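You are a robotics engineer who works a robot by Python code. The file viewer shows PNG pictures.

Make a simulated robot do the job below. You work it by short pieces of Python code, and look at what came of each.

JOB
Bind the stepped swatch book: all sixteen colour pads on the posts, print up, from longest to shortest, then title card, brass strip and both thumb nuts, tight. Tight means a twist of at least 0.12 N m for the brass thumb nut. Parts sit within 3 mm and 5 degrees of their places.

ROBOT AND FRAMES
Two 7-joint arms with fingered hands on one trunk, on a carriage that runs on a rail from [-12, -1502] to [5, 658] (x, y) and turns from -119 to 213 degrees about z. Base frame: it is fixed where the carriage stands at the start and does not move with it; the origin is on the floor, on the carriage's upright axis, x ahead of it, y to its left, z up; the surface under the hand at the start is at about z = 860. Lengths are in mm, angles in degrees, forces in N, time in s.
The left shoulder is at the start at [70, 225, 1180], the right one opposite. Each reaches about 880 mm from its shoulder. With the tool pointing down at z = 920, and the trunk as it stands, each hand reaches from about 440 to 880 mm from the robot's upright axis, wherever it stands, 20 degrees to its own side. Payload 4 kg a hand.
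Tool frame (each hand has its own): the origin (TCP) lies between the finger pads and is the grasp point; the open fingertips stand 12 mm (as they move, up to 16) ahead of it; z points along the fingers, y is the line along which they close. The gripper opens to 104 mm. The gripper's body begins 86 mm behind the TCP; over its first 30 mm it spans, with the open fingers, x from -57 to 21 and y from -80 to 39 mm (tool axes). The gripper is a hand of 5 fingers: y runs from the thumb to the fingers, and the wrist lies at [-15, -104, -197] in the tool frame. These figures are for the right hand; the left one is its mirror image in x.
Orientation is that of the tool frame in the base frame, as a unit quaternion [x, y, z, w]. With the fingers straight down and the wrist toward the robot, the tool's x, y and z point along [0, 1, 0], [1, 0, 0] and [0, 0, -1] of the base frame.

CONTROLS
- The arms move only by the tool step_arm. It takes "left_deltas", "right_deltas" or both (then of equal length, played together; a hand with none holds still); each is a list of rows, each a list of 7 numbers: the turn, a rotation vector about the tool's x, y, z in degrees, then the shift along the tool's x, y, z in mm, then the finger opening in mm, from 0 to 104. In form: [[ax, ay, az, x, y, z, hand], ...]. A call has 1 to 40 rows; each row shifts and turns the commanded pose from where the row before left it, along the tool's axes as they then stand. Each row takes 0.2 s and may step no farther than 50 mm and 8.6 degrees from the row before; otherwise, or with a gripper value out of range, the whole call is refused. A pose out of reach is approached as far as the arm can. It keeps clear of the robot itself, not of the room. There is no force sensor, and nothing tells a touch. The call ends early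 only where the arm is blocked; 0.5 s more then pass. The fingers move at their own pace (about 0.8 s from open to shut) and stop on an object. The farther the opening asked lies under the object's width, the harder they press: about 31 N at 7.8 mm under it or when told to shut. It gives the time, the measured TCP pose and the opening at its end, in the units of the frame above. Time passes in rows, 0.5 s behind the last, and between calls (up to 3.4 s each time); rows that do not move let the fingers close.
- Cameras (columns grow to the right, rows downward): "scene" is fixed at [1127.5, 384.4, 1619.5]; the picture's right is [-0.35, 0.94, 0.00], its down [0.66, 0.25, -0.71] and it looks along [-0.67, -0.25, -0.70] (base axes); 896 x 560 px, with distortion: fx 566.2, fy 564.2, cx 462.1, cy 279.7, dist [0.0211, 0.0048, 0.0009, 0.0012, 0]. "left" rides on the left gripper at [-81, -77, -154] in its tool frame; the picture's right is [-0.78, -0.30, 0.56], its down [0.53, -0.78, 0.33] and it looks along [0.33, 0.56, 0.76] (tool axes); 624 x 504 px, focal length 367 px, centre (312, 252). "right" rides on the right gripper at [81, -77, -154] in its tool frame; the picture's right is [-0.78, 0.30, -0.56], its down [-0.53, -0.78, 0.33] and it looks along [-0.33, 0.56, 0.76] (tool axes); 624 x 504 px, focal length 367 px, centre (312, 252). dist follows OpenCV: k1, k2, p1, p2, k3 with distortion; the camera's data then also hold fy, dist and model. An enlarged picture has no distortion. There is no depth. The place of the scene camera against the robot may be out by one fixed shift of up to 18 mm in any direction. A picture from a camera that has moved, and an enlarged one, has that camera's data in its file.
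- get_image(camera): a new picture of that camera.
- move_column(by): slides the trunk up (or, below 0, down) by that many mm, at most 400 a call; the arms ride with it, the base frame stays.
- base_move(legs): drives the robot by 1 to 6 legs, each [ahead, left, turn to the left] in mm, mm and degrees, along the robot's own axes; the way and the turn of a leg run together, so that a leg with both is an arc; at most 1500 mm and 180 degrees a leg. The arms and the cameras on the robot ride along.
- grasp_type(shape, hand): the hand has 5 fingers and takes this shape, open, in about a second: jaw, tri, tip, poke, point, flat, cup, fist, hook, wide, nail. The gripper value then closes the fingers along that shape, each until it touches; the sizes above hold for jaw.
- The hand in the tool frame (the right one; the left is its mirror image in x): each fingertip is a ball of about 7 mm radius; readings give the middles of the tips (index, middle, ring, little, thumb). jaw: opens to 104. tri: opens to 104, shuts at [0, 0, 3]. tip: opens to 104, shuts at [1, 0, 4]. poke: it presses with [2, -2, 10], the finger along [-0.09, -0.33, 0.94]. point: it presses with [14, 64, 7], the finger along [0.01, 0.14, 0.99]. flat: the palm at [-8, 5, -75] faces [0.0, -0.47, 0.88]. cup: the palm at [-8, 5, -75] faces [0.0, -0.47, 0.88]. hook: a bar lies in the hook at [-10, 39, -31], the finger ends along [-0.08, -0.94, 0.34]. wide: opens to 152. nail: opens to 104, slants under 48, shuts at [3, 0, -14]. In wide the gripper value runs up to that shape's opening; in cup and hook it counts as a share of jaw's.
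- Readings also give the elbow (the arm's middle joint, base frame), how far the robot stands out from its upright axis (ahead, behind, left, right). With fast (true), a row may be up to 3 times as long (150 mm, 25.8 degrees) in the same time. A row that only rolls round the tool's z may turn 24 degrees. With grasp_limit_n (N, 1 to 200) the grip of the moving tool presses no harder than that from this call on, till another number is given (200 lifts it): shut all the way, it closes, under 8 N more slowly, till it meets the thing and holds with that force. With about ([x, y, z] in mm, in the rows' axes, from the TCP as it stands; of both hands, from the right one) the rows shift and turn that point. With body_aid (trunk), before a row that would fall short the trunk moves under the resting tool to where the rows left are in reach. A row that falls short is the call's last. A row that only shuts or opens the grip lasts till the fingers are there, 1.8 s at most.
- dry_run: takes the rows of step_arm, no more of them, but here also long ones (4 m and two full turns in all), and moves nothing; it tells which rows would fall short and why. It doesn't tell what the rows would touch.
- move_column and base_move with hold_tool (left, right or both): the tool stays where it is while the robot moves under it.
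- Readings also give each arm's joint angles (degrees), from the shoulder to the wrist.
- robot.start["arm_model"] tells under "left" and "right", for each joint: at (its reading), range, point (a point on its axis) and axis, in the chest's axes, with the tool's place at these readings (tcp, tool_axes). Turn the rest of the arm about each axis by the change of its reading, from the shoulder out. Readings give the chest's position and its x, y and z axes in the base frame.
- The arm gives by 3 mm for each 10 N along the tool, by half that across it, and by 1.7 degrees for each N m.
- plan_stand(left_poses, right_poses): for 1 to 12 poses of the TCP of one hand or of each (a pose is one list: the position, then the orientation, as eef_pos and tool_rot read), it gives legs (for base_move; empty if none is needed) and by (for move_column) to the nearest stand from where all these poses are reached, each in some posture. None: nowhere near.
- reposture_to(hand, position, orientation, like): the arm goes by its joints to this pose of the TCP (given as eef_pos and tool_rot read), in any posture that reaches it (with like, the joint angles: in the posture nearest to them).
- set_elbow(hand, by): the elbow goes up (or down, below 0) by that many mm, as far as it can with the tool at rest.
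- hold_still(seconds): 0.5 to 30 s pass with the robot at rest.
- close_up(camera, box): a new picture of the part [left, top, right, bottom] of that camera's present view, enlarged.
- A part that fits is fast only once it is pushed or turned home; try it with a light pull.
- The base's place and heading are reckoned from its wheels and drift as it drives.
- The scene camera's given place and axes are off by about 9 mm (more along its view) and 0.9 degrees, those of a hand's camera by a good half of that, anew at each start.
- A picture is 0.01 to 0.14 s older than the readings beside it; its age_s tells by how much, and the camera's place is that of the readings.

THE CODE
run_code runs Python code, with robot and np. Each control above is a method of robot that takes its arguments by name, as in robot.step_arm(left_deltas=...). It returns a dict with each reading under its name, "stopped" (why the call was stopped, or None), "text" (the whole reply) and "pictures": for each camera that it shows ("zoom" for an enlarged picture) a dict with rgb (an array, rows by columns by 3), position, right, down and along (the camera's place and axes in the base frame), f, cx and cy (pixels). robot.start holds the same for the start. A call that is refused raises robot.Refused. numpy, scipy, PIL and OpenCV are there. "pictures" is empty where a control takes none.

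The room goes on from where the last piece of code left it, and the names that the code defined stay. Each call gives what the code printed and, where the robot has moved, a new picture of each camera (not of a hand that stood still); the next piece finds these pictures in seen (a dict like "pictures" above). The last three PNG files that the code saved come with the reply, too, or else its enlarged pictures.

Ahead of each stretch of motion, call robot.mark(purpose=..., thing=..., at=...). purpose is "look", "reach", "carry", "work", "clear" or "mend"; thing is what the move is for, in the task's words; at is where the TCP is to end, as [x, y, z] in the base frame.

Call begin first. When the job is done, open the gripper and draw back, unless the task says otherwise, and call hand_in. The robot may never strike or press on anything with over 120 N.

Request:
begin()

```text
The code runs in /workdir/runs/start0.
clock: 0.0
left_eef_pos: [545.0, 338.0, 1195.1]
left_tool_rot: [0.707, 0.707, 0.0, -0.001]
left_width: 103.7
left_shape: jaw
left_fingertips: [[-5.9, 57.3, 3.4], [10.7, 59.0, 4.3], [28.0, 59.8, 0.0], [43.3, 57.5, -18.6], [0.1, -59.0, 2.7]]
left_joint angles: [73.0, 47.4, -22.5, 102.2, 58.9, -115.2, 26.9]
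left_elbow: [298.7, 471.4, 1128.9]
right_eef_pos: [578.1, -59.0, 1149.1]
right_tool_rot: [0.707, 0.707, -0.001, 0.0]
right_width: 103.3
right_shape: jaw
right_fingertips: [[5.8, 58.6, 3.1], [-10.8, 58.6, 3.5], [-28.2, 58.8, 0.6], [-43.1, 56.2, -19.6], [-0.5, -59.8, 2.1]]
right_joint angles: [79.5, 15.8, -46.1, 98.5, 43.8, -115.2, 53.4]
right_elbow: [397.8, -302.4, 1133.4]
trunk travel left (down, up): [-675.0, 265.0]
robot x, y, heading: [-3.4, 2.4, -0.1]
stands out: [654.0, 228.0, 879.0, 1723.0]
chest position: [-0.4, -0.4, 1181.1]
chest axes: [[1.0, 0.0, 0.0], [0.0, 1.0, 0.0], [0.0, 0.0, 1.0]]
at 0 s; pictures: scene, right, left
```

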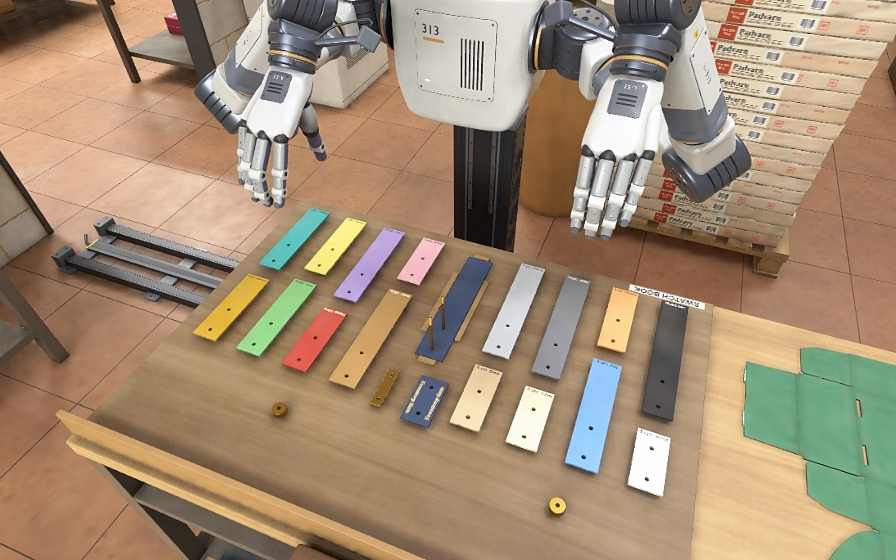

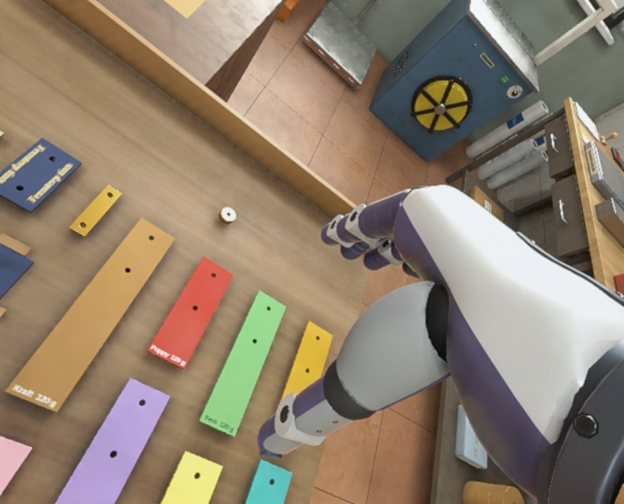

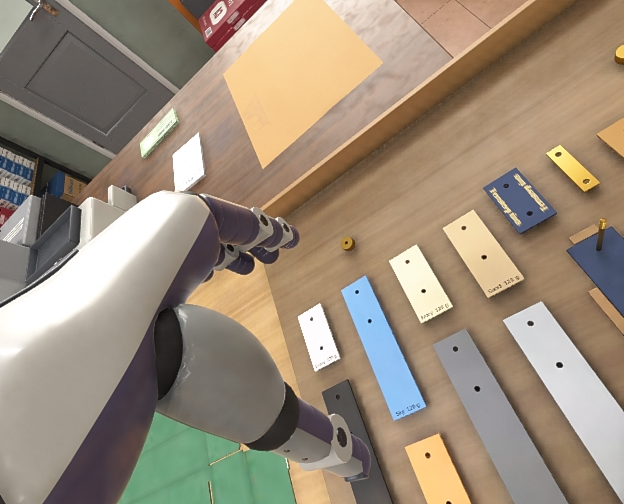

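```python
import json, pickle
from PIL import Image
S=robot.start
print(S.keys())
for k,v in S['pictures'].items():
    print(k,{a:b for a,b in v.items() if a!='rgb'})
print(S['arm_model'])
z=robot.close_up(camera='scene',box=[380,240,520,380])
print({a:b for a,b in z['pictures']['zoom'].items() if a!='rgb'}, z['pictures']['zoom']['rgb'].shape)
z2=robot.close_up(camera='scene',box=[340,340,480,440])
z3=robot.close_up(camera='scene',box=[180,190,460,430])
```

```text
dict_keys(['stopped', 'text', 'clock', 'left_eef_pos', 'left_tool_rot', 'left_width', 'left_shape', 'left_fingertips', 'left_joint angles', 'left_elbow', 'right_eef_pos', 'right_tool_rot', 'right_width', 'right_shape', 'right_fingertips', 'right_joint angles', 'right_elbow', 'trunk travel left (down, up)', 'robot x, y, heading', 'stands out', 'chest position', 'chest axes', 'pictures', 'arm_model'])
scene {'position': array([1127.5,  384.4, 1619.5]), 'right': array([-0.3492,  0.937 ,  0.    ]), 'down': array([ 0.6596,  0.2458, -0.7103]), 'along': array([-0.6656, -0.2481, -0.7039]), 'f': 566.2, 'cx': 462.1, 'cy': 279.7, 'fy': 564.2, 'dist': array([0.0211, 0.0048, 0.0009, 0.0012, 0.    ]), 'model': 'radial', 'age_s': 0.139}
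right {'position': array([ 502.1,   22.1, 1301. ]), 'right': array([ 0.2946, -0.7762,  0.5575]), 'down': array([-0.7773, -0.534 , -0.3327]), 'along': array([ 0.5559, -0.3353, -0.7606]), 'f': 366.7, 'cx': 312.0, 'cy': 252.0, 'age_s': 0.112}
left {'position': array([ 469.2,  256.9, 1347.7]), 'right': array([-0.2956, -0.777 , -0.5557]), 'down': array([-0.7764,  0.5343, -0.3341]), 'along': array([ 0.5566,  0.3327, -0.7612]), 'f': 366.7, 'cx': 312.0, 'cy': 252.0, 'age_s': 0.135}
{'left': {'at': [73.02, 47.38, -22.48, 102.2, 58.86, -115.17, 26.88], 'range': [[-66.0, 170.0], [-23.0, 147.0], [-147.0, 147.0], [2.0, 144.0], [-164.0, 164.0], [-115.0, 115.0], [-172.0, 172.0]], 'point': [[70.0, 155.0, 0.0], [70.0, 225.0, 0.0], [136.0, 300.1, -20.2], [300.9, 470.0, -51.2], [355.8, 441.5, 32.8], [440.6, 352.6, 212.4], [473.7, 352.6, 168.5]], 'axis': [[0.0, -1.0, 0.0], [0.292, 0.0, 0.9564], [-0.6476, -0.7358, 0.1977], [0.5387, -0.6257, -0.5642], [-0.3899, 0.4085, -0.8253], [-0.3607, -0.8923, -0.2713], [-0.6011, -0.0001, 0.7992]], 'slides': [False, False, False, False, False, False, False], 'tcp': [544.9, 337.5, 15.1], 'tool_axes': [[-0.0007, 1.0, -0.0004], [1.0, 0.0007, -0.0009], [-0.0009, -0.0004, -1.0]]}, 'right': {'at': [79.55, 15.78, -46.15, 98.5, 43.8, -115.17, 53.38], 'range': [[-66.0, 170.0], [-23.0, 147.0], [-147.0, 147.0], [2.0, 144.0], [-164.0, 164.0], [-115.0, 115.0], [-172.0, 172.0]], 'point': [[70.0, -155.0, 0.0], [70.0, -225.0, 0.0], [166.5, -252.7, -17.8], [398.1, -303.6, -46.4], [435.7, -232.5, 20.1], [473.8, -74.5, 164.6], [506.9, -74.5, 120.7]], 'axis': [[0.0, -1.0, 0.0], [-0.1814, 0.0, -0.9834], [0.9463, -0.272, -0.1746], [-0.0545, -0.6667, 0.7433], [0.1752, 0.7265, 0.6645], [0.641, -0.5964, 0.4831], [0.6018, 0.0, -0.7986]], 'slides': [False, False, False, False, False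, False, False], 'tcp': [578.3, -59.5, -32.6], 'tool_axes': [[-0.0001, 1.0, -0.0001], [1.0, 0.0001, 0.0], [0.0, -0.0001, -1.0]]}}
{'position': array([1127.5,  384.4, 1619.5]), 'right': array([-0.3492,  0.937 ,  0.    ]), 'down': array([ 0.6596,  0.2458, -0.7103]), 'along': array([-0.6656, -0.2481, -0.7039]), 'f': 2270.7, 'cx': 496.6, 'cy': 159.9, 'age_s': 0.139} (563, 896, 3)
at 0 s; pictures: 002_zoom.png, 003_zoom.png, 004_zoom.png
```

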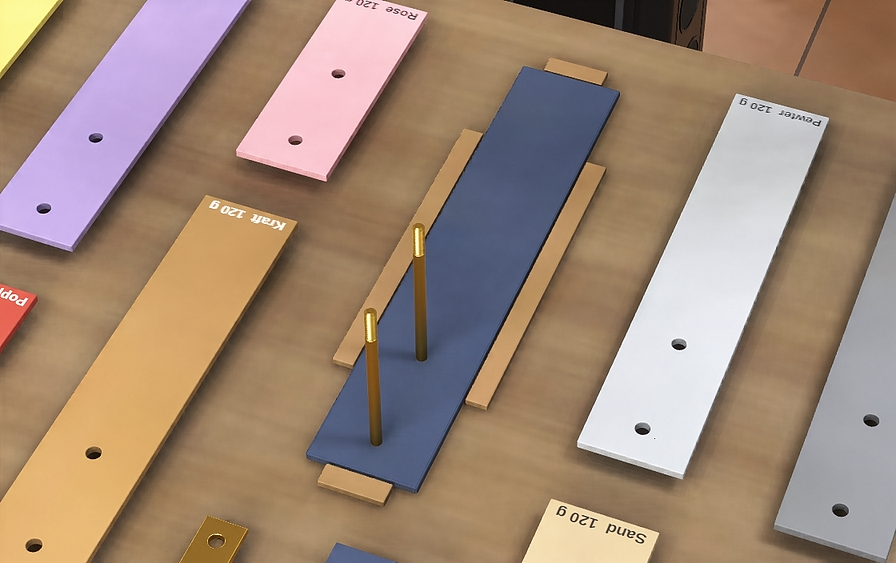

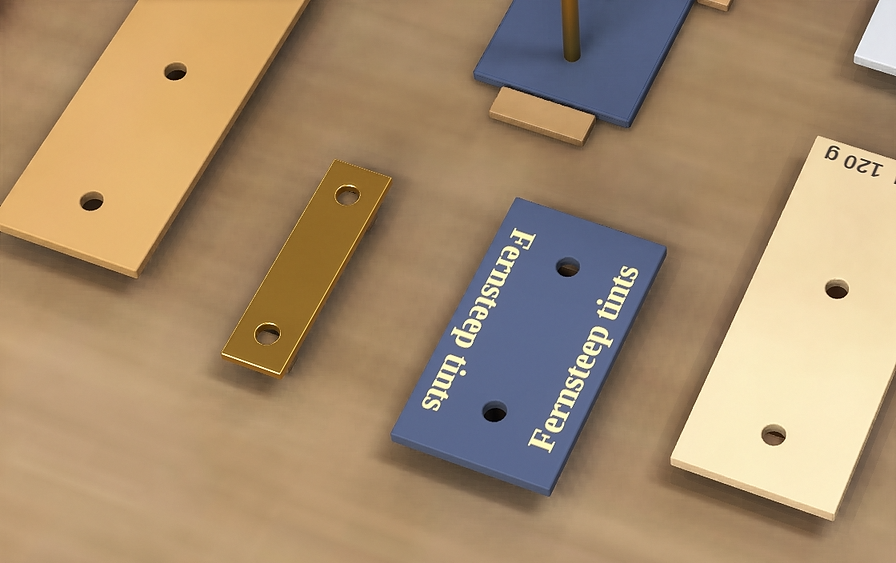

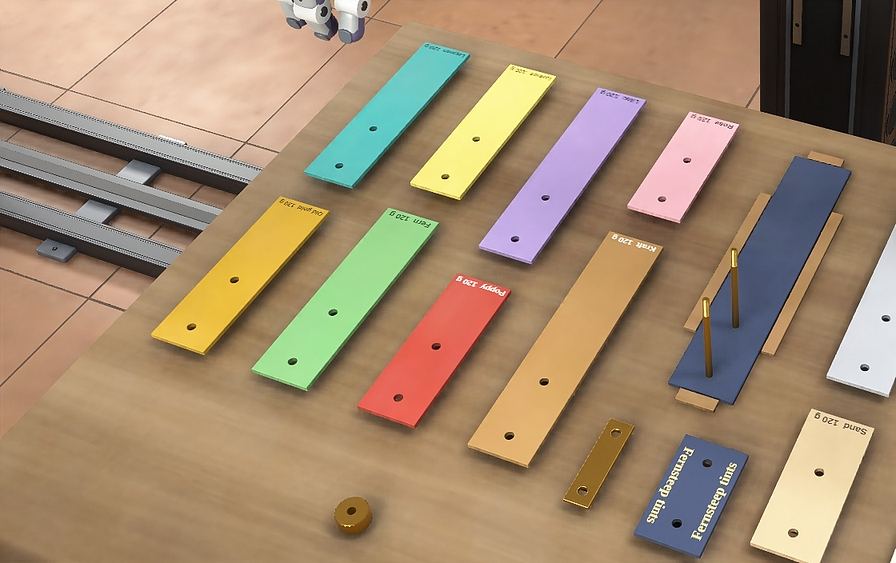

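```python
z4=robot.close_up(camera='scene',box=[440,250,740,530])
z5=robot.close_up(camera='left',box=[470,130,624,260])
z6=robot.close_up(camera='right',box=[0,130,160,290])
```

```text
at 0 s; pictures: 005_zoom.png, 006_zoom.png, 007_zoom.png
```

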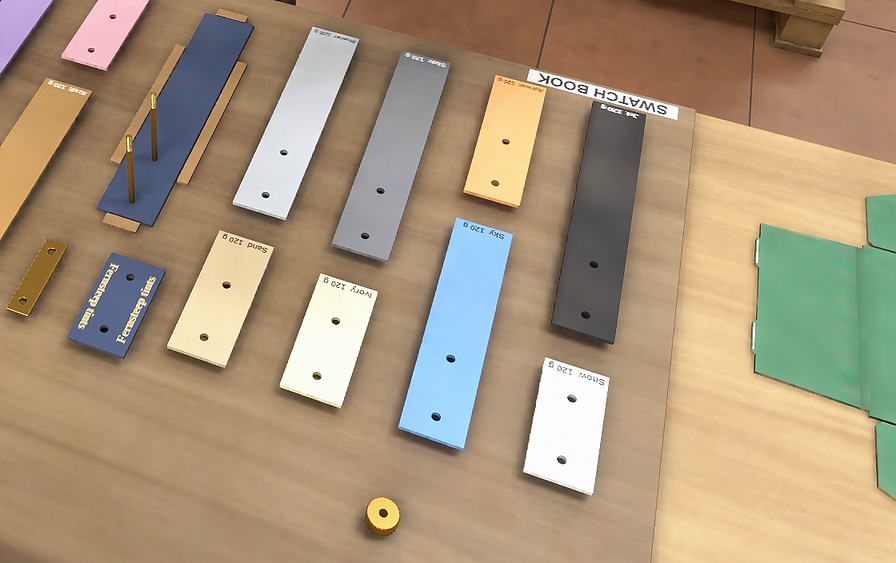

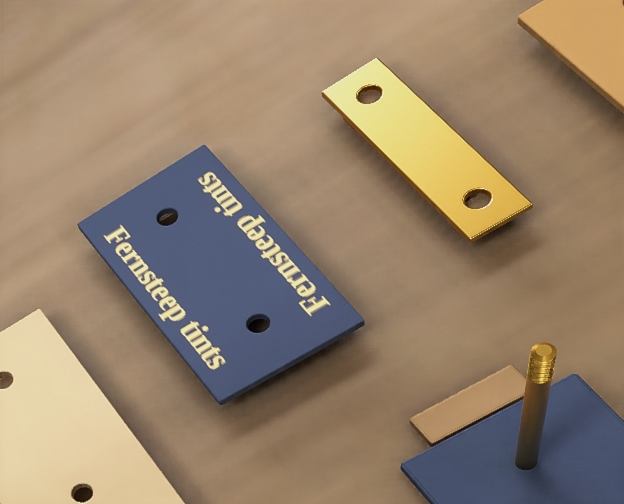

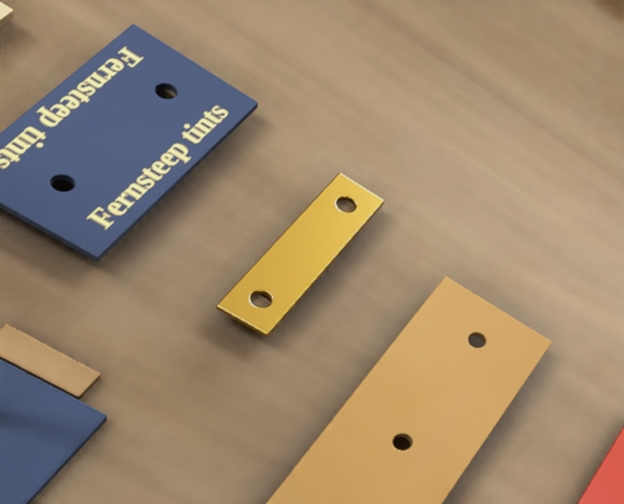

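```python
import cv2, os
from scipy.spatial.transform import Rotation as Rot
from scipy.optimize import least_squares
np.set_printoptions(precision=2,suppress=True,linewidth=160)
def camR(p): 
    M=np.array([p['right'],p['down'],p['along']],float)  # rows
    u,s,vt=np.linalg.svd(M); return u@vt
def proj(p,X):
    X=np.atleast_2d(np.array(X,float)); c=(X-np.array(p['position']))@camR(p).T
    x=c[:,0]/c[:,2]; y=c[:,1]/c[:,2]
    if 'dist' in p and p['dist'] is not None:
        k1,k2,p1,p2,k3=p['dist']; r2=x*x+y*y; k=1+k1*r2+k2*r2**2+k3*r2**3
        x,y=x*k+2*p1*x*y+p2*(r2+2*x*x), y*k+p1*(r2+2*y*y)+2*p2*x*y
    return np.stack([p['f']*x+p['cx'],p.get('fy',p['f'])*y+p['cy']],1)
def norm_xy(p,uv):
    uv=np.atleast_2d(np.array(uv,float))
    if 'dist' in p and p['dist'] is not None:
        K=np.array([[p['f'],0,p['cx']],[0,p.get('fy',p['f']),p['cy']],[0,0,1]])
        return cv2.undistortPoints(uv.reshape(-1,1,2),K,np.array(p['dist'],float)).reshape(-1,2)
    return np.stack([(uv[:,0]-p['cx'])/p['f'],(uv[:,1]-p['cy'])/p.get('fy',p['f'])],1)
def ray(p,uv):
    n=norm_xy(p,uv); d=np.c_[n,np.ones(len(n))]@camR(p); return d/np.linalg.norm(d,axis=1)[:,None]
def onz(p,uv,z):
    d=ray(p,uv); o=np.array(p['position']); return o+d*((z-o[2])/d[:,2])[:,None]
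def tri(obs):
    A=np.zeros((3,3));b=np.zeros(3)
    for p,uv in obs:
        d=ray(p,uv)[0]; M=np.eye(3)-np.outer(d,d); A+=M; b+=M@np.array(p['position'])
    X=np.linalg.solve(A,b)
    return X,[float(np.linalg.norm(np.cross(X-p['position'],ray(p,uv)[0]))) for p,uv in obs]
P0=S['pictures']
Z=lambda r:r['pictures']['zoom']
# strip holes, title holes
print('strip far',tri([(Z(z2),(267,334)),(Z(z5),(369,94)),(Z(z6),(346,204))]))
print('strip near',tri([(Z(z2),(347,195)),(Z(z5),(478,198)),(Z(z6),(261,299))]))
print('title far',tri([(Z(z2),(494,411)),(Z(z5),(167,216)),(Z(z6),(166,91))]))
print('title near',tri([(Z(z2),(567,267)),(Z(z5),(258,323)),(Z(z6),(63,183))]))
print('post far top',tri([(Z(z),(370,313)),(Z(z5),(543,351))]))
print('post far base',tri([(Z(z),(376,442)),(Z(z5),(526,464))]))
print(os.getcwd(), os.listdir('.'))
```

```text
strip far (array([719.25,  99.38, 879.03]), [5.597613007279665, 9.4585883587739, 4.938131636219363])
strip near (array([670.92,  99.92, 879.82]), [5.369093300438263, 9.176927125622665, 4.627611082345656])
title far (array([719.98, 165.58, 879.06]), [4.75532871611228, 9.565618894462537, 5.907576313143709])
title near (array([671.72, 166.13, 879.59]), [4.7262091269062365, 9.293002528716217, 5.709794112655858])
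post far top (array([599.21, 141.19, 958.21]), [5.9992735291555475, 5.9992735291555475])
post far base (array([599.94, 141.25, 879.27]), [6.335165382704787, 6.335165382704789])
/workdir/runs/start0 ['now.json', '.link', '.new', '.mark', '.shown', 'printed.txt', 'pics']
at 0 s; pictures: none, as the robot has not moved
```

```python
import time
def mosaic(cam,box,scale=5.0):
    """undistorted virtual picture of the part box, made of close-ups"""
    W,H=(896,560) if cam=='scene' else (624,504)
    tw,th=W/scale,H/scale
    l,t,r,b=box
    nx=int(np.ceil((r-l)/(tw*0.9))); ny=int(np.ceil((b-t)/(th*0.9)))
    tiles=[]
    for cy in (np.linspace(t+th/2,b-th/2,ny) if ny>1 else [(t+b)/2]):
        for cx in (np.linspace(l+tw/2,r-tw/2,nx) if nx>1 else [(l+r)/2]):
            cx=np.clip(cx,tw/2,W-tw/2); cy=np.clip(cy,th/2,H-th/2)
            tiles.append(Z(robot.close_up(camera=cam,box=[int(cx-tw/2),int(cy-th/2),int(cx+tw/2),int(cy+th/2)])))
    f=np.median([p['f'] for p in tiles])
    x0=min((0-p['cx'])/p['f'] for p in tiles); x1=max((p['rgb'].shape[1]-p['cx'])/p['f'] for p in tiles)
    y0=min((0-p['cy'])/p['f'] for p in tiles); y1=max((p['rgb'].shape[0]-p['cy'])/p['f'] for p in tiles)
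    w=int((x1-x0)*f);h=int((y1-y0)*f); cx=-x0*f; cy=-y0*f
    acc=np.zeros((h,w,3),np.float32); wt=np.zeros((h,w),np.float32)
    for p in tiles:
        s=f/p['f']; M=np.array([[s,0,cx-s*p['cx']],[0,s,cy-s*p['cy']]])
        hh,ww=p['rgb'].shape[:2]
        m=np.minimum.outer(np.minimum(np.arange(hh),np.arange(hh)[::-1]),np.minimum(np.arange(ww),np.arange(ww)[::-1])).astype(np.float32)**2
        mw=cv2.warpAffine(m,M,(w,h)); acc+=cv2.warpAffine(p['rgb'].astype(np.float32),M,(w,h),flags=cv2.INTER_CUBIC)*mw[...,None]; wt+=mw
    out={k:tiles[0][k] for k in('position','right','down','along')}
    out.update(f=f,cx=cx,cy=cy,rgb=np.clip(acc/np.maximum(wt,1e-6)[...,None],0,255).astype(np.uint8),cam=cam)
    return out
t0=time.time()
MS0=mosaic('scene',[180,195,715,530]); print(time.time()-t0, MS0['rgb'].shape)
MR0=mosaic('right',[0,120,345,504],4); ML0=mosaic('left',[285,30,624,504],4)
print(time.time()-t0)
def ortho(p,xr,yr,z,res=1.0):
    # picture: up=+x, left=+y
    xs=np.arange(xr[1],xr[0],-res); ys=np.arange(yr[1],yr[0],-res)
    X,Y=np.meshgrid(xs,ys,indexing='ij')
    uv=proj(p,np.c_[X.ravel(),Y.ravel(),np.full(X.size,z)]).astype(np.float32)
    return cv2.remap(p['rgb'],uv[:,0].reshape(X.shape),uv[:,1].reshape(X.shape),cv2.INTER_LINEAR)
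def save(img,name): Image.fromarray(img).save(name)
save(ortho(MS0,(330,880),(-260,540),879,0.5),'o_s.png')
save(ortho(MR0,(330,880),(-260,540),879,0.7),'o_r.png')
save(ortho(ML0,(330,880),(-260,540),879,0.7),'o_l.png')
```

```text
29.60451912879944 (1680, 2672, 3)
55.4285044670105
at 0 s; pictures: o_s.png, o_r.png, o_l.png
```

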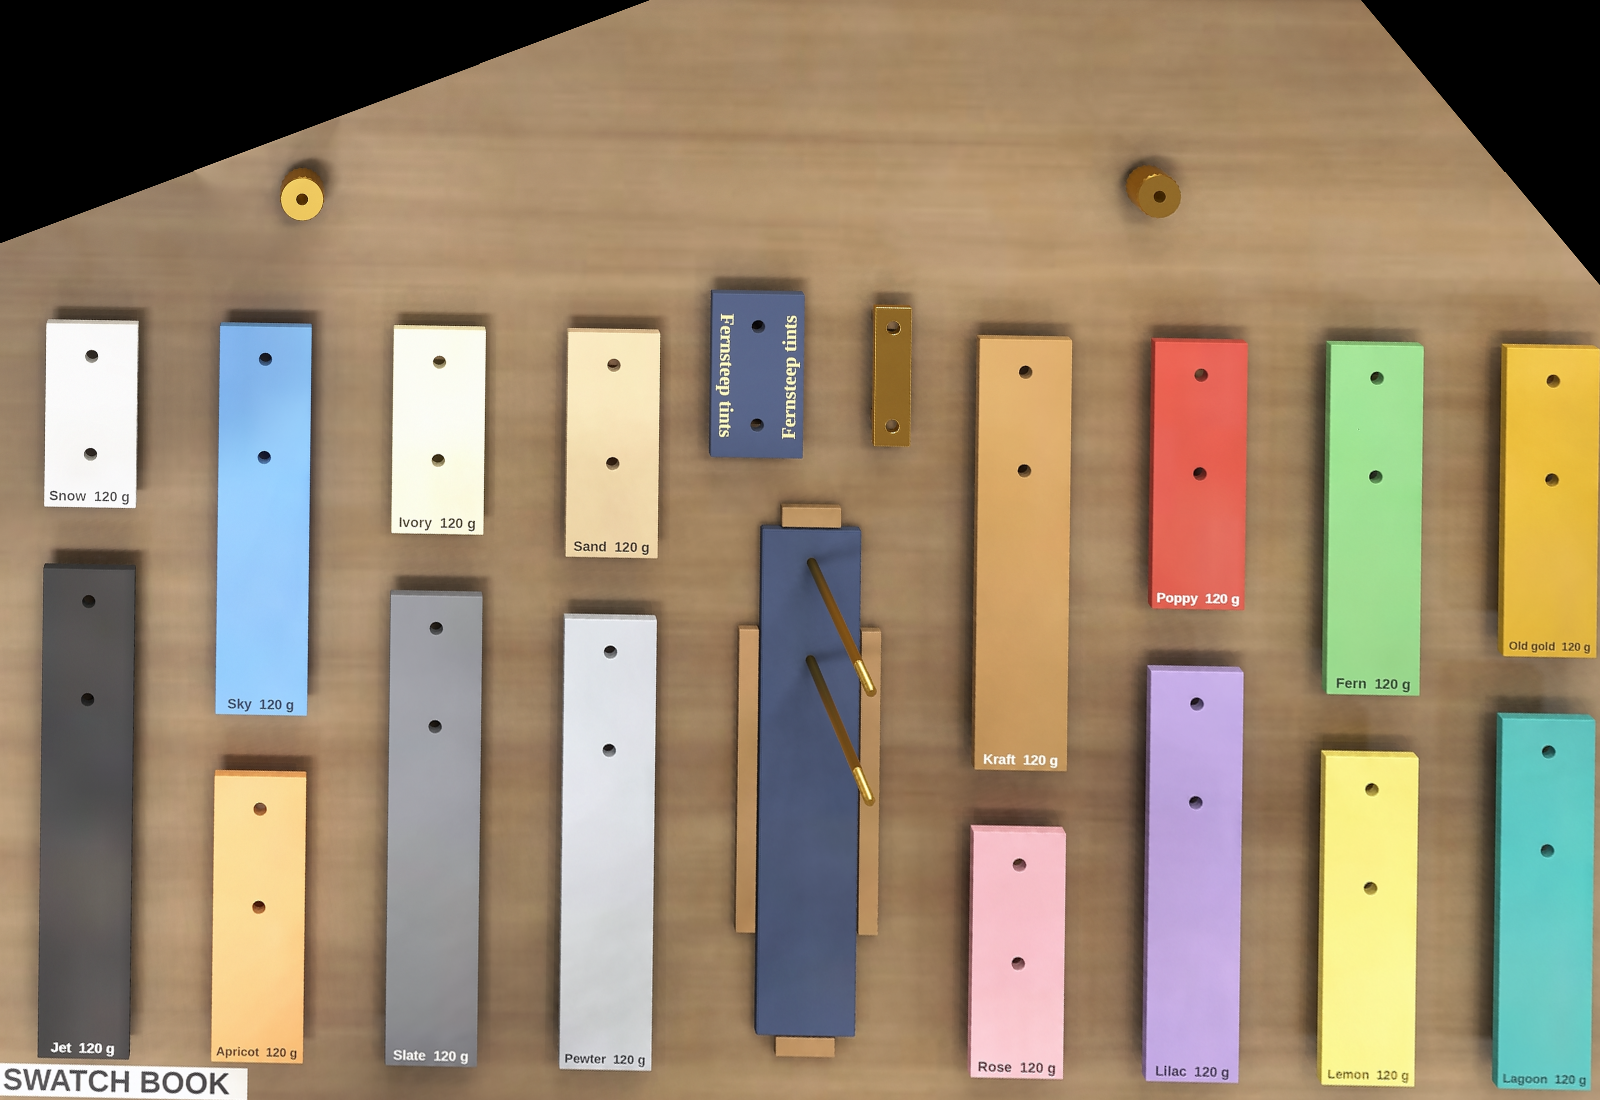

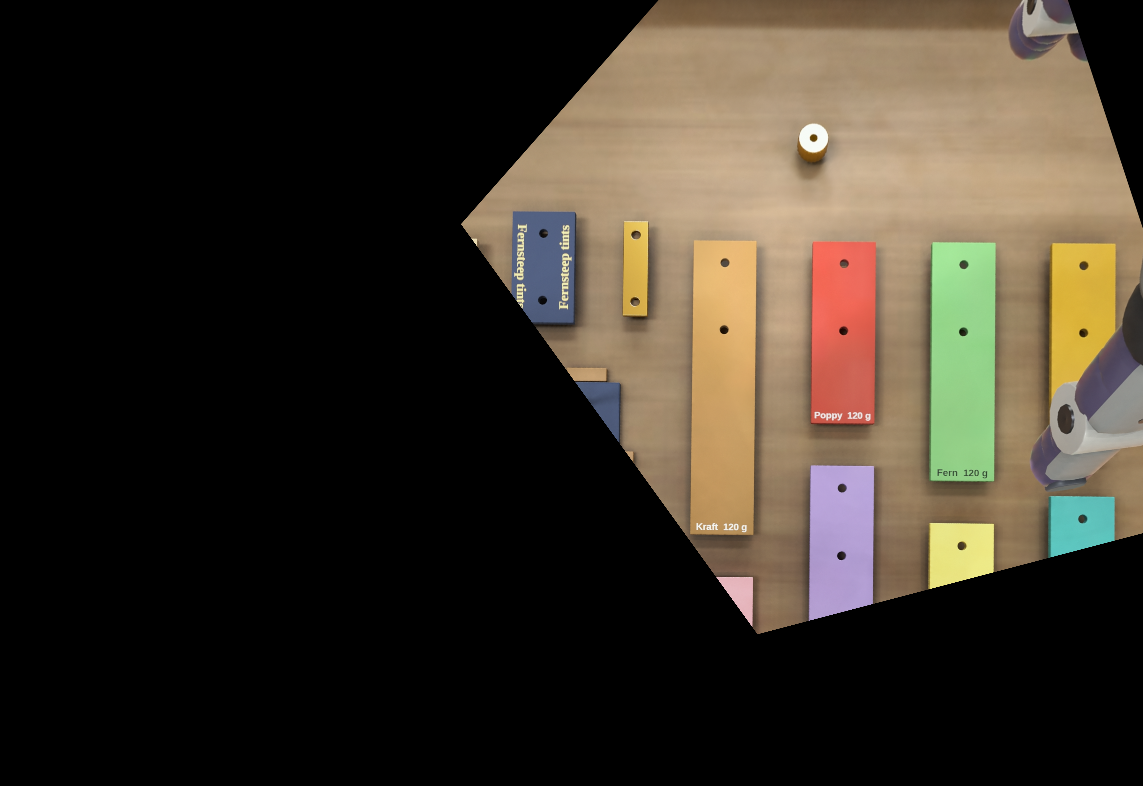

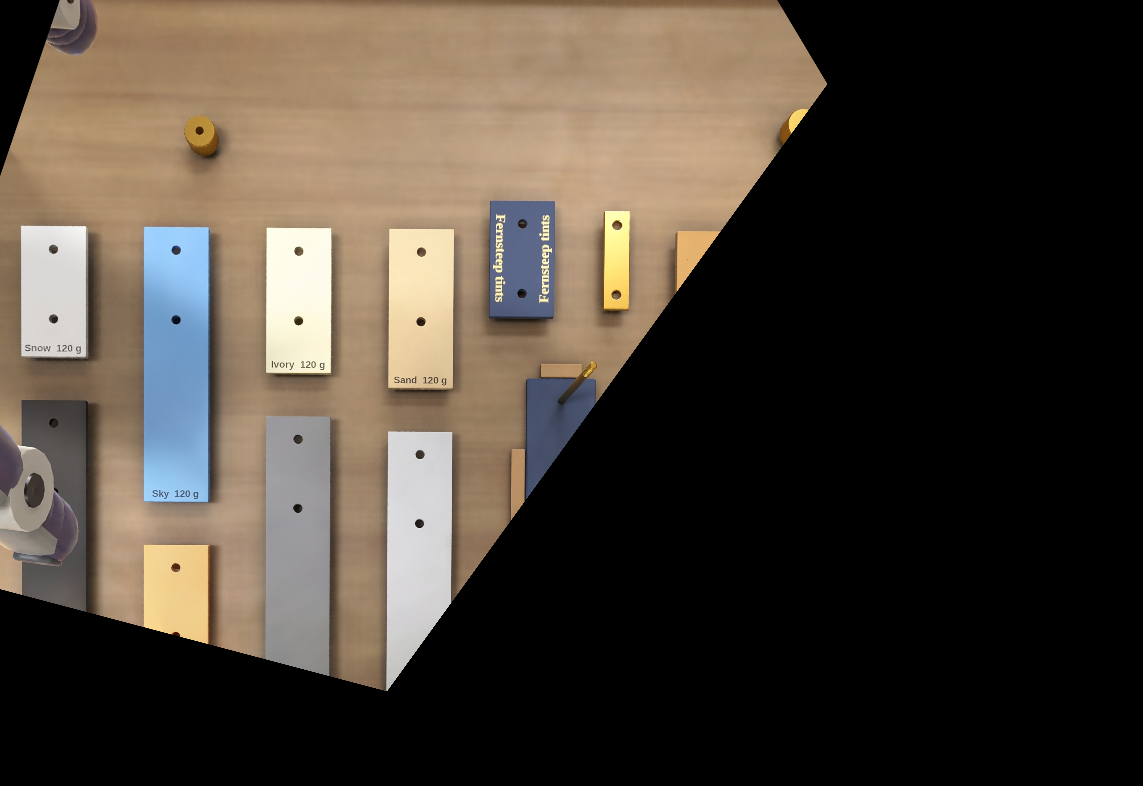

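```python
from scipy.ndimage import map_coordinates, gaussian_filter1d
def sample(p,X):
    sh=X.shape[:-1]; uv=proj(p,X.reshape(-1,3))
    mx=uv[:,0].astype(np.float32); my=uv[:,1].astype(np.float32)
    im=p['rgb']
    out=np.stack([map_coordinates(im[...,c],[my,mx],order=1,output=np.float32,cval=np.nan) for c in range(3)],-1)
    return out.reshape(*sh,3)
def fit_hole(p,C,r=3.1,ex=np.array([1.,0,0]),ey=np.array([0,1.,0]),search=2.5,dbg=False):
    """centre of the top rim of a hole near C (3D); gives 3D centre in the plane, its pixel, radius, rms, share of inliers"""
    C=np.array(C,float); ang=np.linspace(0,2*np.pi,72,endpoint=False)
    D=np.cos(ang)[:,None]*ex+np.sin(ang)[:,None]*ey
    if search>0:
        g=np.arange(-search-r-1.5,search+r+1.5,0.1); A,B=np.meshgrid(g,g,indexing='ij')
        I=np.nan_to_num(sample(p,C+A[...,None]*ex+B[...,None]*ey))
        I=cv2.GaussianBlur(np.sqrt(I+5),(0,0),1.2)
        gx=cv2.Sobel(I,cv2.CV_32F,0,1); gy=cv2.Sobel(I,cv2.CV_32F,1,0)
        n=int((r+0.5)/0.1); kk=np.arange(-n,n+1)*0.1; KA,KB=np.meshgrid(kk,kk,indexing='ij'); rr=np.hypot(KA,KB)
        ring=np.exp(-((rr-r)/0.2)**2).astype(np.float32)
        mag=np.sqrt(np.sqrt((gx**2+gy**2).sum(-1)))
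        sc=cv2.filter2D(mag,-1,ring); sc[(abs(A)>search)|(abs(B)>search)]=0
        i,j=np.unravel_index(sc.argmax(),sc.shape); C=C+A[i,j]*ex+B[i,j]*ey
    for it,w in enumerate([0.7,0.45]):
        s=np.arange(r-w-0.3,r+w+0.3,0.03)
        I=sample(p,C+D[:,None,:]*s[None,:,None])
        G=np.linalg.norm(gaussian_filter1d(np.nan_to_num(I),3,axis=1,order=1),axis=-1)
        G[:,abs(s-r)>w]=0
        k=G.argmax(1); m=G.max(1); pts=np.c_[np.cos(ang),np.sin(ang)]*s[k][:,None]
        wt=np.clip(m/np.median(m),0,1)
        f=lambda q:(np.hypot(pts[:,0]-q[0],pts[:,1]-q[1])-q[2])*wt
        q=least_squares(f,[0,0,r],loss='cauchy',f_scale=0.07).x
        C=C+q[0]*ex+q[1]*ey; res=f(q); r=q[2]
    return dict(C=C,uv=proj(p,C)[0],r=r,rms=float(np.sqrt(np.median(res**2))),inl=float((abs(res)<0.15).mean()))
names=['Jet','Slate','Pewter','Kraft','Lilac','Sky','Lagoon','Fern','Lemon','Old gold','Apricot','Poppy','Rose','Sand','Ivory','Snow','title','strip']
hs={'Jet':[(88,601),(87,699)],'Slate':[(436,628),(435,726)],'Pewter':[(610,651),(609,750)],'Kraft':[(1025,372),(1024,470)],'Lilac':[(1197,704),(1196,802)],'Sky':[(265,358),(264,457)],'Lagoon':[(1548,751),(1547,850)],'Fern':[(1377,378),(1375,476)],'Lemon':[(1372,789),(1370,888)],'Old gold':[(1553,381),(1552,479)],'Apricot':[(260,808),(258,907)],'Poppy':[(1201,375),(1200,473)],'Rose':[(1019,864),(1018,963)],'Sand':[(614,365),(613,463)],'Ivory':[(439,362),(438,460)],'Snow':[(91,355),(90,454)],'title':[(758,326),(757,424)],'strip':[(893,327),(892,426)]}
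hr={'title':[(543,233),(542,300)],'strip':[(636,235),(635,301)],'Kraft':[(725,263),(724,329)],'Poppy':[(844,264),(843,330)],'Fern':[(964,264),(963,331)],'Old gold':[(1084,265),(1083,333)],'Lilac':[(842,488),(841,555)],'Lemon':[(962,546)],'Lagoon':[(1082,519)]}
hl={'Snow':[(53,249),(53,319)],'Sky':[(176,250),(176,320)],'Ivory':[(298,251),(298,321)],'Sand':[(421,252),(421,321)],'title':[(522,223),(522,293)],'strip':[(617,225),(616,294)],'Jet':[(53,423)],'Slate':[(298,439),(297,508)],'Pewter':[(420,454),(419,523)],'Apricot':[(175,567)]}
H0={}
for cam,p,h,res in (('scene',MS0,hs,.5),('right',MR0,hr,.7),('left',ML0,hl,.7)):
    for n,l in h.items():
        for i,(c,r) in enumerate(l):
            o=fit_hole(p,[880-res*r,540-res*c,879],search=1.2); H0[cam,n,i]=o
            print(cam,n,i,o['C'],round(o['r'],2),round(o['rms'],3),round(o['inl'],2))
zp=Z(robot.close_up(camera='scene',box=[400,288,480,358]))
zp2=Z(robot.close_up(camera='left',box=[570,205,624,260]))
zp3=Z(robot.close_up(camera='scene',box=[530,485,585,525]))
```

```text
scene Jet 0 [579.41 495.88 879.  ] 3.28 0.026 1.0
scene Jet 1 [530.39 496.46 879.  ] 3.28 0.033 1.0
scene Slate 0 [565.99 322.11 879.  ] 3.29 0.026 1.0
scene Slate 1 [516.88 322.72 879.  ] 3.3 0.032 1.0
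scene Pewter 0 [554.15 235.02 879.  ] 3.28 0.032 1.0
scene Pewter 1 [504.99 235.62 879.  ] 3.28 0.03 1.0
scene Kraft 0 [694.08  27.45 879.  ] 3.29 0.032 1.0
scene Kraft 1 [644.77  28.08 879.  ] 3.29 0.034 0.97
scene Lilac 0 [528.16 -58.19 879.  ] 3.28 0.048 0.94
scene Lilac 1 [478.82 -57.61 879.  ] 3.27 0.045 0.96
scene Sky 0 [700.56 407.53 879.  ] 3.26 0.028 1.0
scene Sky 1 [651.47 408.13 879.  ] 3.27 0.027 1.0
scene Lagoon 0 [ 504.19 -234.12  879.  ] 3.31 0.042 0.93
scene Lagoon 1 [ 454.77 -233.5   879.  ] 3.3 0.035 1.0
scene Fern 0 [ 691.1  -148.28  879.  ] 3.29 0.032 0.99
scene Fern 1 [ 641.7  -147.66  879.  ] 3.28 0.037 0.97
scene Lemon 0 [ 485.31 -145.75  879.  ] 3.25 0.041 0.99
scene Lemon 1 [ 435.97 -145.03  879.  ] 3.26 0.052 0.86
scene Old gold 0 [ 689.6  -236.38  879.  ] 3.28 0.03 0.96
scene Old gold 1 [ 640.2  -235.77  879.  ] 3.3 0.032 0.99
scene Apricot 0 [475.67 410.22 879.  ] 3.24 0.032 0.97
scene Apricot 1 [426.59 410.84 879.  ] 3.25 0.051 1.0
scene Poppy 0 [692.62 -60.35 879.  ] 3.31 0.029 1.0
scene Poppy 1 [643.24 -59.73 879.  ] 3.3 0.033 1.0
scene Rose 0 [447.63  30.52 879.  ] 3.3 0.06 0.9
scene Rose 1 [398.36  31.11 879.  ] 3.26 0.033 0.99
scene Sand 0 [697.58 233.29 879.  ] 3.27 0.029 1.0
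scene Sand 1 [648.39 233.88 879.  ] 3.26 0.031 1.0
scene Ivory 0 [699.11 320.51 879.  ] 3.23 0.026 1.0
scene Ivory 1 [649.98 321.09 879.  ] 3.22 0.029 0.99
scene Snow 0 [702.04 494.38 879.  ] 3.23 0.026 1.0
scene Snow 1 [653.03 494.98 879.  ] 3.22 0.035 1.0
scene title 0 [716.84 161.08 879.  ] 3.29 0.023 1.0
scene title 1 [667.67 161.73 879.  ] 3.28 0.032 0.99
scene strip 0 [716.29  93.52 879.  ] 3.32 0.06 0.89
scene strip 1 [667.18  94.11 879.  ] 3.28 0.046 0.92
right title 0 [716.94 159.83 879.  ] 3.06 0.032 0.99
right title 1 [670.2 160.6 879. ] 3.05 0.026 1.0
right strip 0 [715.8   95.07 879.  ] 3.14 0.101 0.79
right strip 1 [669.18  95.75 879.  ] 3.18 0.066 0.89
right Kraft 0 [696.4   32.87 879.  ] 3.09 0.028 1.0
right Kraft 1 [649.53  33.42 879.  ] 3.06 0.03 1.0
right Poppy 0 [695.71 -50.62 879.  ] 3.08 0.03 1.0
right Poppy 1 [648.77 -50.24 879.  ] 3.05 0.029 0.96
right Fern 0 [ 695.05 -134.37  879.  ] 3.08 0.036 1.0
right Fern 1 [ 648.  -134.1  879. ] 3.07 0.029 1.0
right Old gold 0 [ 694.35 -218.37  879.  ] 3.07 0.032 0.94
right Old gold 1 [ 647.27 -218.2   879.  ] 3.06 0.029 0.99
right Lilac 0 [538.63 -49.18 879.  ] 3.06 0.028 0.99
right Lilac 1 [491.24 -48.79 879.  ] 3.07 0.034 0.92
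right Lemon 0 [ 498.15 -133.03  879.  ] 3.1 0.029 0.97
right Lagoon 0 [ 517.   -217.58  879.  ] 3.13 0.026 1.0
left Snow 0 [705.88 502.96 879.  ] 3.18 0.034 0.96
left Snow 1 [657.06 502.86 879.  ] 3.16 0.034 0.99
left Sky 0 [705.18 416.98 879.  ] 3.2 0.054 0.93
left Sky 1 [656.4 417.1 879. ] 3.2 0.033 0.99
left Ivory 0 [704.52 331.16 879.  ] 3.18 0.037 1.0
left Ivory 1 [655.77 331.31 879.  ] 3.17 0.035 0.97
left Sand 0 [703.85 245.3  879.  ] 3.24 0.031 0.96
left Sand 1 [655.13 245.64 879.  ] 3.19 0.03 1.0
left title 0 [723.64 174.5  879.  ] 3.22 0.03 0.99
left title 1 [674.87 174.95 879.  ] 3.23 0.03 0.94
left strip 0 [722.74 108.31 879.  ] 3.46 0.053 0.79
left strip 1 [673.9  108.96 879.  ] 3.34 0.084 0.74
left Jet 0 [584.14 502.76 879.  ] 3.21 0.032 1.0
left Slate 0 [572.82 331.67 879.  ] 3.2 0.031 0.94
left Slate 1 [524.5 331.9 879. ] 3.18 0.053 0.86
left Pewter 0 [562.13 246.31 879.  ] 3.16 0.028 0.96
left Pewter 1 [513.83 246.68 879.  ] 3.11 0.032 0.99
left Apricot 0 [482.87 417.28 879.  ] 3.16 0.047 0.97
at 0 s; pictures: 051_zoom.png, 052_zoom.png, 053_zoom.png
```

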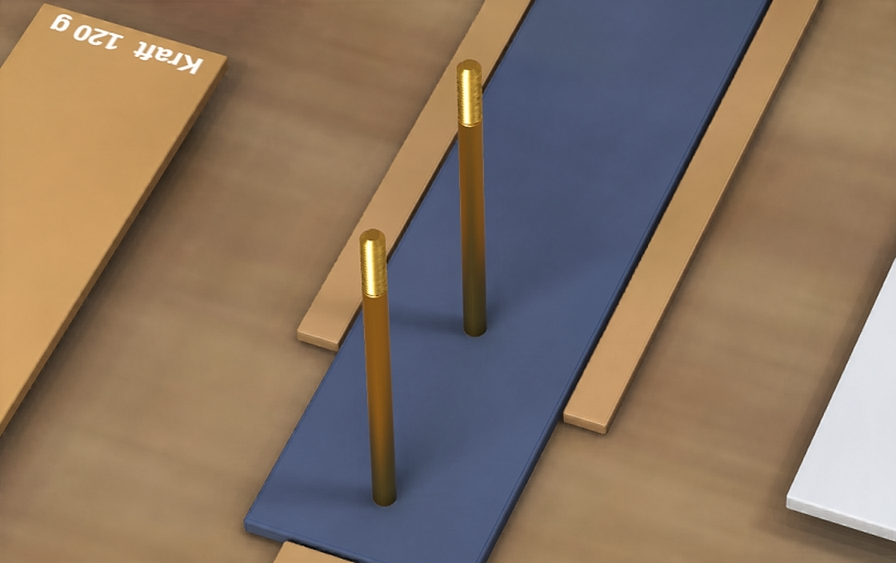

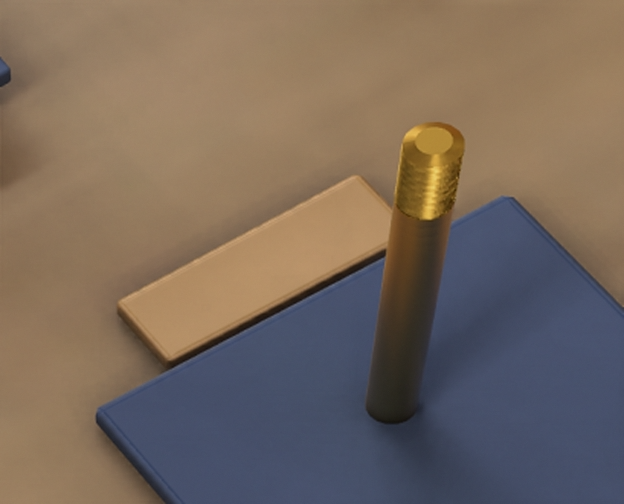

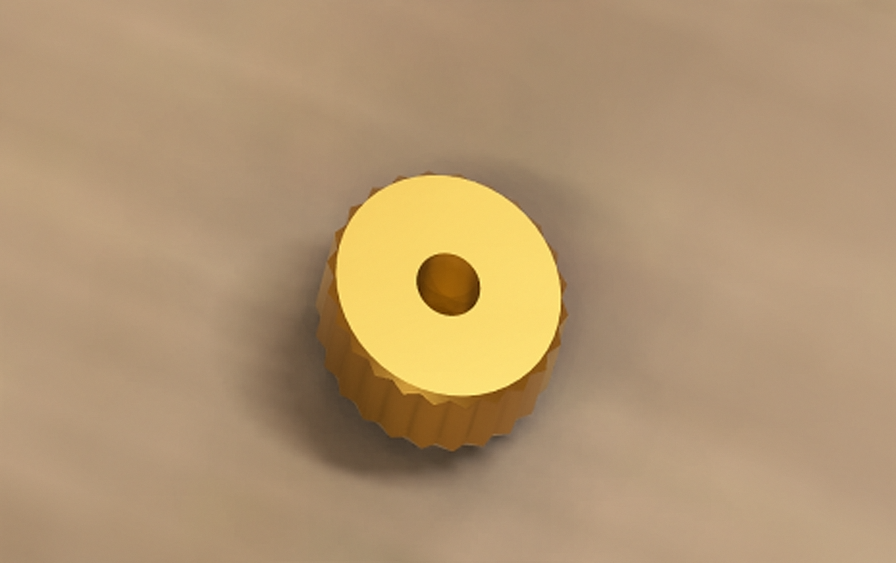

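```python
# views: nominal camera + observations (name, hole) -> pixel
VIEWS=[]
def strip_rgb(p): return {k:v for k,v in p.items() if k!='rgb'}
for cam,p in (('scene',MS0),('right',MR0),('left',ML0)):
    VIEWS.append(dict(cam=cam,fix=True,obs=[(strip_rgb(p),(n,i),o['uv']) for (c,n,i),o in H0.items() if c==cam and n!='strip']))
CAL={c:np.zeros(6) for c in('scene','left','right')}
def corr(p,cam,d=None):
    d=CAL[cam] if d is None else d
    R=camR(p); q=dict(p); q['position']=np.array(p['position'])+d[:3]@R
    R2=Rot.from_rotvec(np.radians(d[3:])).as_matrix()@R
    q['right'],q['down'],q['along']=R2; return q
PN=names[:17]
def bundle(sig_view=(0.25,0.06),verbose=True):
    global PADS,ZP,HS
    x0=[*CAL['scene'],*CAL['left'],*CAL['right'],879,48,0]
    for n in PN: x0+=[*H0['scene',n,0]['C'][:2],0]
    nv=len(VIEWS); x0+= [0]*(6*nv); x0=np.array(x0,float); iv=21+3*len(PN)
    def hole(x,n,i):
        k=21+3*PN.index(n); a=np.radians(x[k+2]); 
        return np.array([x[k]-i*x[19]*np.cos(a),x[k+1]-i*x[19]*np.sin(a),x[18]+(x[20] if n=='title' else 0)])
    def f(x):
        cal={'scene':x[:6],'left':x[6:12],'right':x[12:18]}; r=[]
        for j,v in enumerate(VIEWS):
            e=x[iv+6*j:iv+6*j+6]
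            d=cal[v['cam']]+(0 if v['cam']=='scene' else e); cache={}
            for p,(n,i),uv in v['obs']:
                if id(p) not in cache: cache[id(p)]=corr(p,v['cam'],d)
                q=cache[id(p)]; X=hole(x,n,i)
                r+=list((proj(q,X)[0]-uv)/q['f']*np.linalg.norm(X-q['position'])/0.06)
        f.n=len(r)
        for j in range(nv):
            e=x[iv+6*j:iv+6*j+6]; r+=list(e[:3]/sig_view[0])+list(e[3:]/sig_view[1])
        r+=list(x[:3]/10)+list(x[3:6]/0.6)
        for k in(6,12): r+=list(x[k:k+3]/3.5)+list(x[k+3:k+6]/0.35)
        r+=[x[20]/0.5]
        return np.array(r)
    s=least_squares(f,x0,loss='soft_l1',f_scale=3); x=s.x
    cov=np.linalg.inv(s.jac.T@s.jac); sd=np.sqrt(np.diag(cov))
    CAL.update(scene=x[:6],left=x[6:12],right=x[12:18]); ZP=x[18]; HS=x[19]
    PADS={n:x[21+3*k:24+3*k].copy() for k,n in enumerate(PN)}
    if verbose:
        r=f(x); print('rms mm',np.sqrt(np.mean(r[:f.n]**2))*0.06,'max',abs(r[:f.n]).max()*0.06)
        for k,c in enumerate(CAL): print(c,CAL[c],'sd',sd[6*k:6*k+6])
        print('z',ZP,sd[18],'spacing',HS,sd[19],'title dz',x[20],'sd xy',sd[21:24])
        for j in range(nv): print('view',j,VIEWS[j]['cam'],x[iv+6*j:iv+6*j+6])
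    return x
x=bundle()
for n in PN: print(n,PADS[n])
# arm model
AM=S['arm_model']
def fk(h,q,chest=(0,0,1181.1),full=False):
    m=AM[h]; T=np.eye(4); pts=[]
    for j in range(7):
        a=np.array(m['axis'][j]);a/=np.linalg.norm(a); p=np.array(m['point'][j]); R=Rot.from_rotvec(a*np.radians(q[j]-m['at'][j])).as_matrix()
        pts.append((T@np.r_[p,1])[:3]+chest)
        A=np.eye(4);A[:3,:3]=R;A[:3,3]=p-R@p; T=T@A
    p=(T@np.r_[m['tcp'],1])[:3]+chest; R=T[:3,:3]@np.array(m['tool_axes']).T
    return (p,R,np.array(pts)) if full else (p,R)
def Rdown(yaw):
    # tool pointing down; yaw = heading of tool y in base
    a=np.radians(yaw); y=np.array([np.cos(a),np.sin(a),0]); z=np.array([0,0,-1.]); return np.c_[np.cross(y,z),y,z]
def ik(h,p,R,q0,chest=(0,0,1181.1),w=0.02):
    lo,hi=np.array(AM[h]['range']).T; q0=np.clip(q0,lo+.1,hi-.1)
    def f(q):
        P,Q=fk(h,q,chest); return np.r_[P-p,np.degrees(Rot.from_matrix(Q@R.T).as_rotvec())*3,(q-q0)*w]
    s=least_squares(f,q0,bounds=(lo,hi)); return s.x,np.linalg.norm(s.fun[:6])
for h,yaw,pts in(('left',-90,[(470,497,885),(490,141,970),(490,141,885),(700,497,885),(695,165,885),(410,412,885)]),('right',90,[(600,28,885),(490,141,970),(490,141,885),(430,-225,885),(640,-225,885),(400,30,885)])):
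    for P in pts:
        q,e=ik(h,np.array(P),Rdown(yaw),np.array(AM[h]['at'])); print(h,P,q.round(0),round(e,1),fk(h,q,full=True)[2][3].round())
```

```text
rms mm 0.016334031011128593 max 0.04378980697648194
scene [ 2.38 14.89  2.07  0.11 -0.14  0.52] sd [3.74 4.39 8.06 0.02 0.17 0.17]
left [ 0.47 -3.99  3.69  0.61 -0.55 -0.27] sd [2.64 2.84 2.74 0.15 0.1  0.19]
right [-0.41  3.09 -6.52 -0.7   0.03 -0.25] sd [2.65 2.88 2.94 0.15 0.1  0.19]
z 866.3546482125954 6.485902345837843 spacing 49.20053419238081 0.5887625512368417 title dz 0.0053178572985440415 sd xy [3.12 4.89 0.25]
view 0 scene [ 0. -0. -0.  0. -0. -0.]
view 1 right [-0.    0.02 -0.03 -0.02  0.   -0.01]
view 2 left [ 0.   -0.02  0.02  0.02 -0.01 -0.01]
Jet [584.19 505.16  -0.43]
Slate [572.63 330.96  -0.45]
Pewter [561.71 243.91  -0.45]
Kraft [703.66  37.86  -0.44]
Lilac [538.97 -48.03  -0.37]
Sky [706.57 417.1   -0.46]
Lagoon [ 517.1  -222.27   -0.4 ]
Fern [ 702.34 -136.38   -0.38]
Lemon [ 497.26 -134.95   -0.47]
Old gold [ 701.68 -223.52   -0.36]
Apricot [481.03 418.76  -0.47]
Poppy [703.01 -49.26  -0.39]
Rose [457.57  39.66  -0.39]
Sand [705.23 242.84  -0.42]
Ivory [705.92 330.    -0.39]
Snow [707.25 504.24  -0.43]
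title [725.18 170.92  -0.47]
left (470, 497, 885) [  30.   53.   -1.   68.   85. -112.  -94.] 0.0 [ 191.  495. 1013.]
left (490, 141, 970) [  45.   32.  -26.  105.   83. -100.  -40.] 0.0 [289. 396. 984.]
left (490, 141, 885) [ 37.  34. -30. 102.  78. -91. -48.] 0.0 [256. 405. 959.]
left (700, 497, 885) [  78.   32.  -27.    7.   65.  -88. -118.] 56.3 [ 361.  396. 1138.]
left (695, 165, 885) [ 69.  11. -28.  29.  67. -91. -85.] 0.1 [ 390.  279. 1077.]
left (410, 412, 885) [  11.   45.   15.   96.   85. -115.  -78.] 0.0 [136. 468. 952.]
right (600, 28, 885) [ 56.   7. -43.  67.  69. -84. -50.] 0.0 [ 359. -252. 1003.]
right (490, 141, 970) [ 59.   0. -52.  87.  66. -86. -22.] 0.0 [ 369. -212. 1018.]
right (490, 141, 885) [ 53.   3. -57.  84.  64. -77. -27.] 0.0 [ 348. -225.  984.]
right (430, -225, 885) [  20.   39.  -10.  112.   81. -100.  -53.] 0.0 [ 180. -434.  936.]
right (640, -225, 885) [ 57.  24. -28.  56.  75. -96. -76.] 0.0 [ 341. -357. 1023.]
right (400, 30, 885) [ 45.  24. -56. 115.  67. -79. -18.] 0.0 [ 300. -349.  963.]
at 0 s; pictures: none, as the robot has not moved
```

```python
robot.mark(purpose='reach',thing='Jet colour pad',at=[470,500,885])
r=robot.grasp_type(shape='tri',hand='left'); print(r['text'])
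LAST=r
```

```text
clock: 0.9
left_eef_pos: [544.9, 338.0, 1195.2]
left_tool_rot: [0.706, 0.708, 0.0, -0.001]
left_width: 101.7
left_shape: tri
left_fingertips: [[-8.7, 58.4, 2.8], [8.7, 59.2, 4.5], [25.3, -7.1, -51.5], [37.7, -7.6, -55.5], [0.1, -59.0, 2.7]]
left_joint angles: [73.0, 47.4, -22.5, 102.2, 58.9, -115.2, 26.9]
left_elbow: [298.7, 471.4, 1128.9]
right_eef_pos: [578.1, -59.0, 1149.1]
right_tool_rot: [0.707, 0.707, -0.001, 0.0]
right_width: 103.3
right_shape: jaw
right_fingertips: [[5.8, 58.6, 3.1], [-10.8, 58.6, 3.5], [-28.2, 58.8, 0.6], [-43.1, 56.2, -19.6], [-0.5, -59.8, 2.1]]
right_joint angles: [79.6, 15.8, -46.1, 98.5, 43.8, -115.2, 53.4]
right_elbow: [397.8, -302.4, 1133.4]
trunk travel left (down, up): [-675.0, 265.0]
robot x, y, heading: [-3.4, 2.4, -0.1]
stands out: [654.0, 228.0, 879.0, 1723.0]
chest position: [-0.4, -0.4, 1181.1]
chest axes: [[1.0, 0.0, 0.0], [0.0, 1.0, 0.0], [0.0, 0.0, 1.0]]
at 1 s; pictures: scene
```

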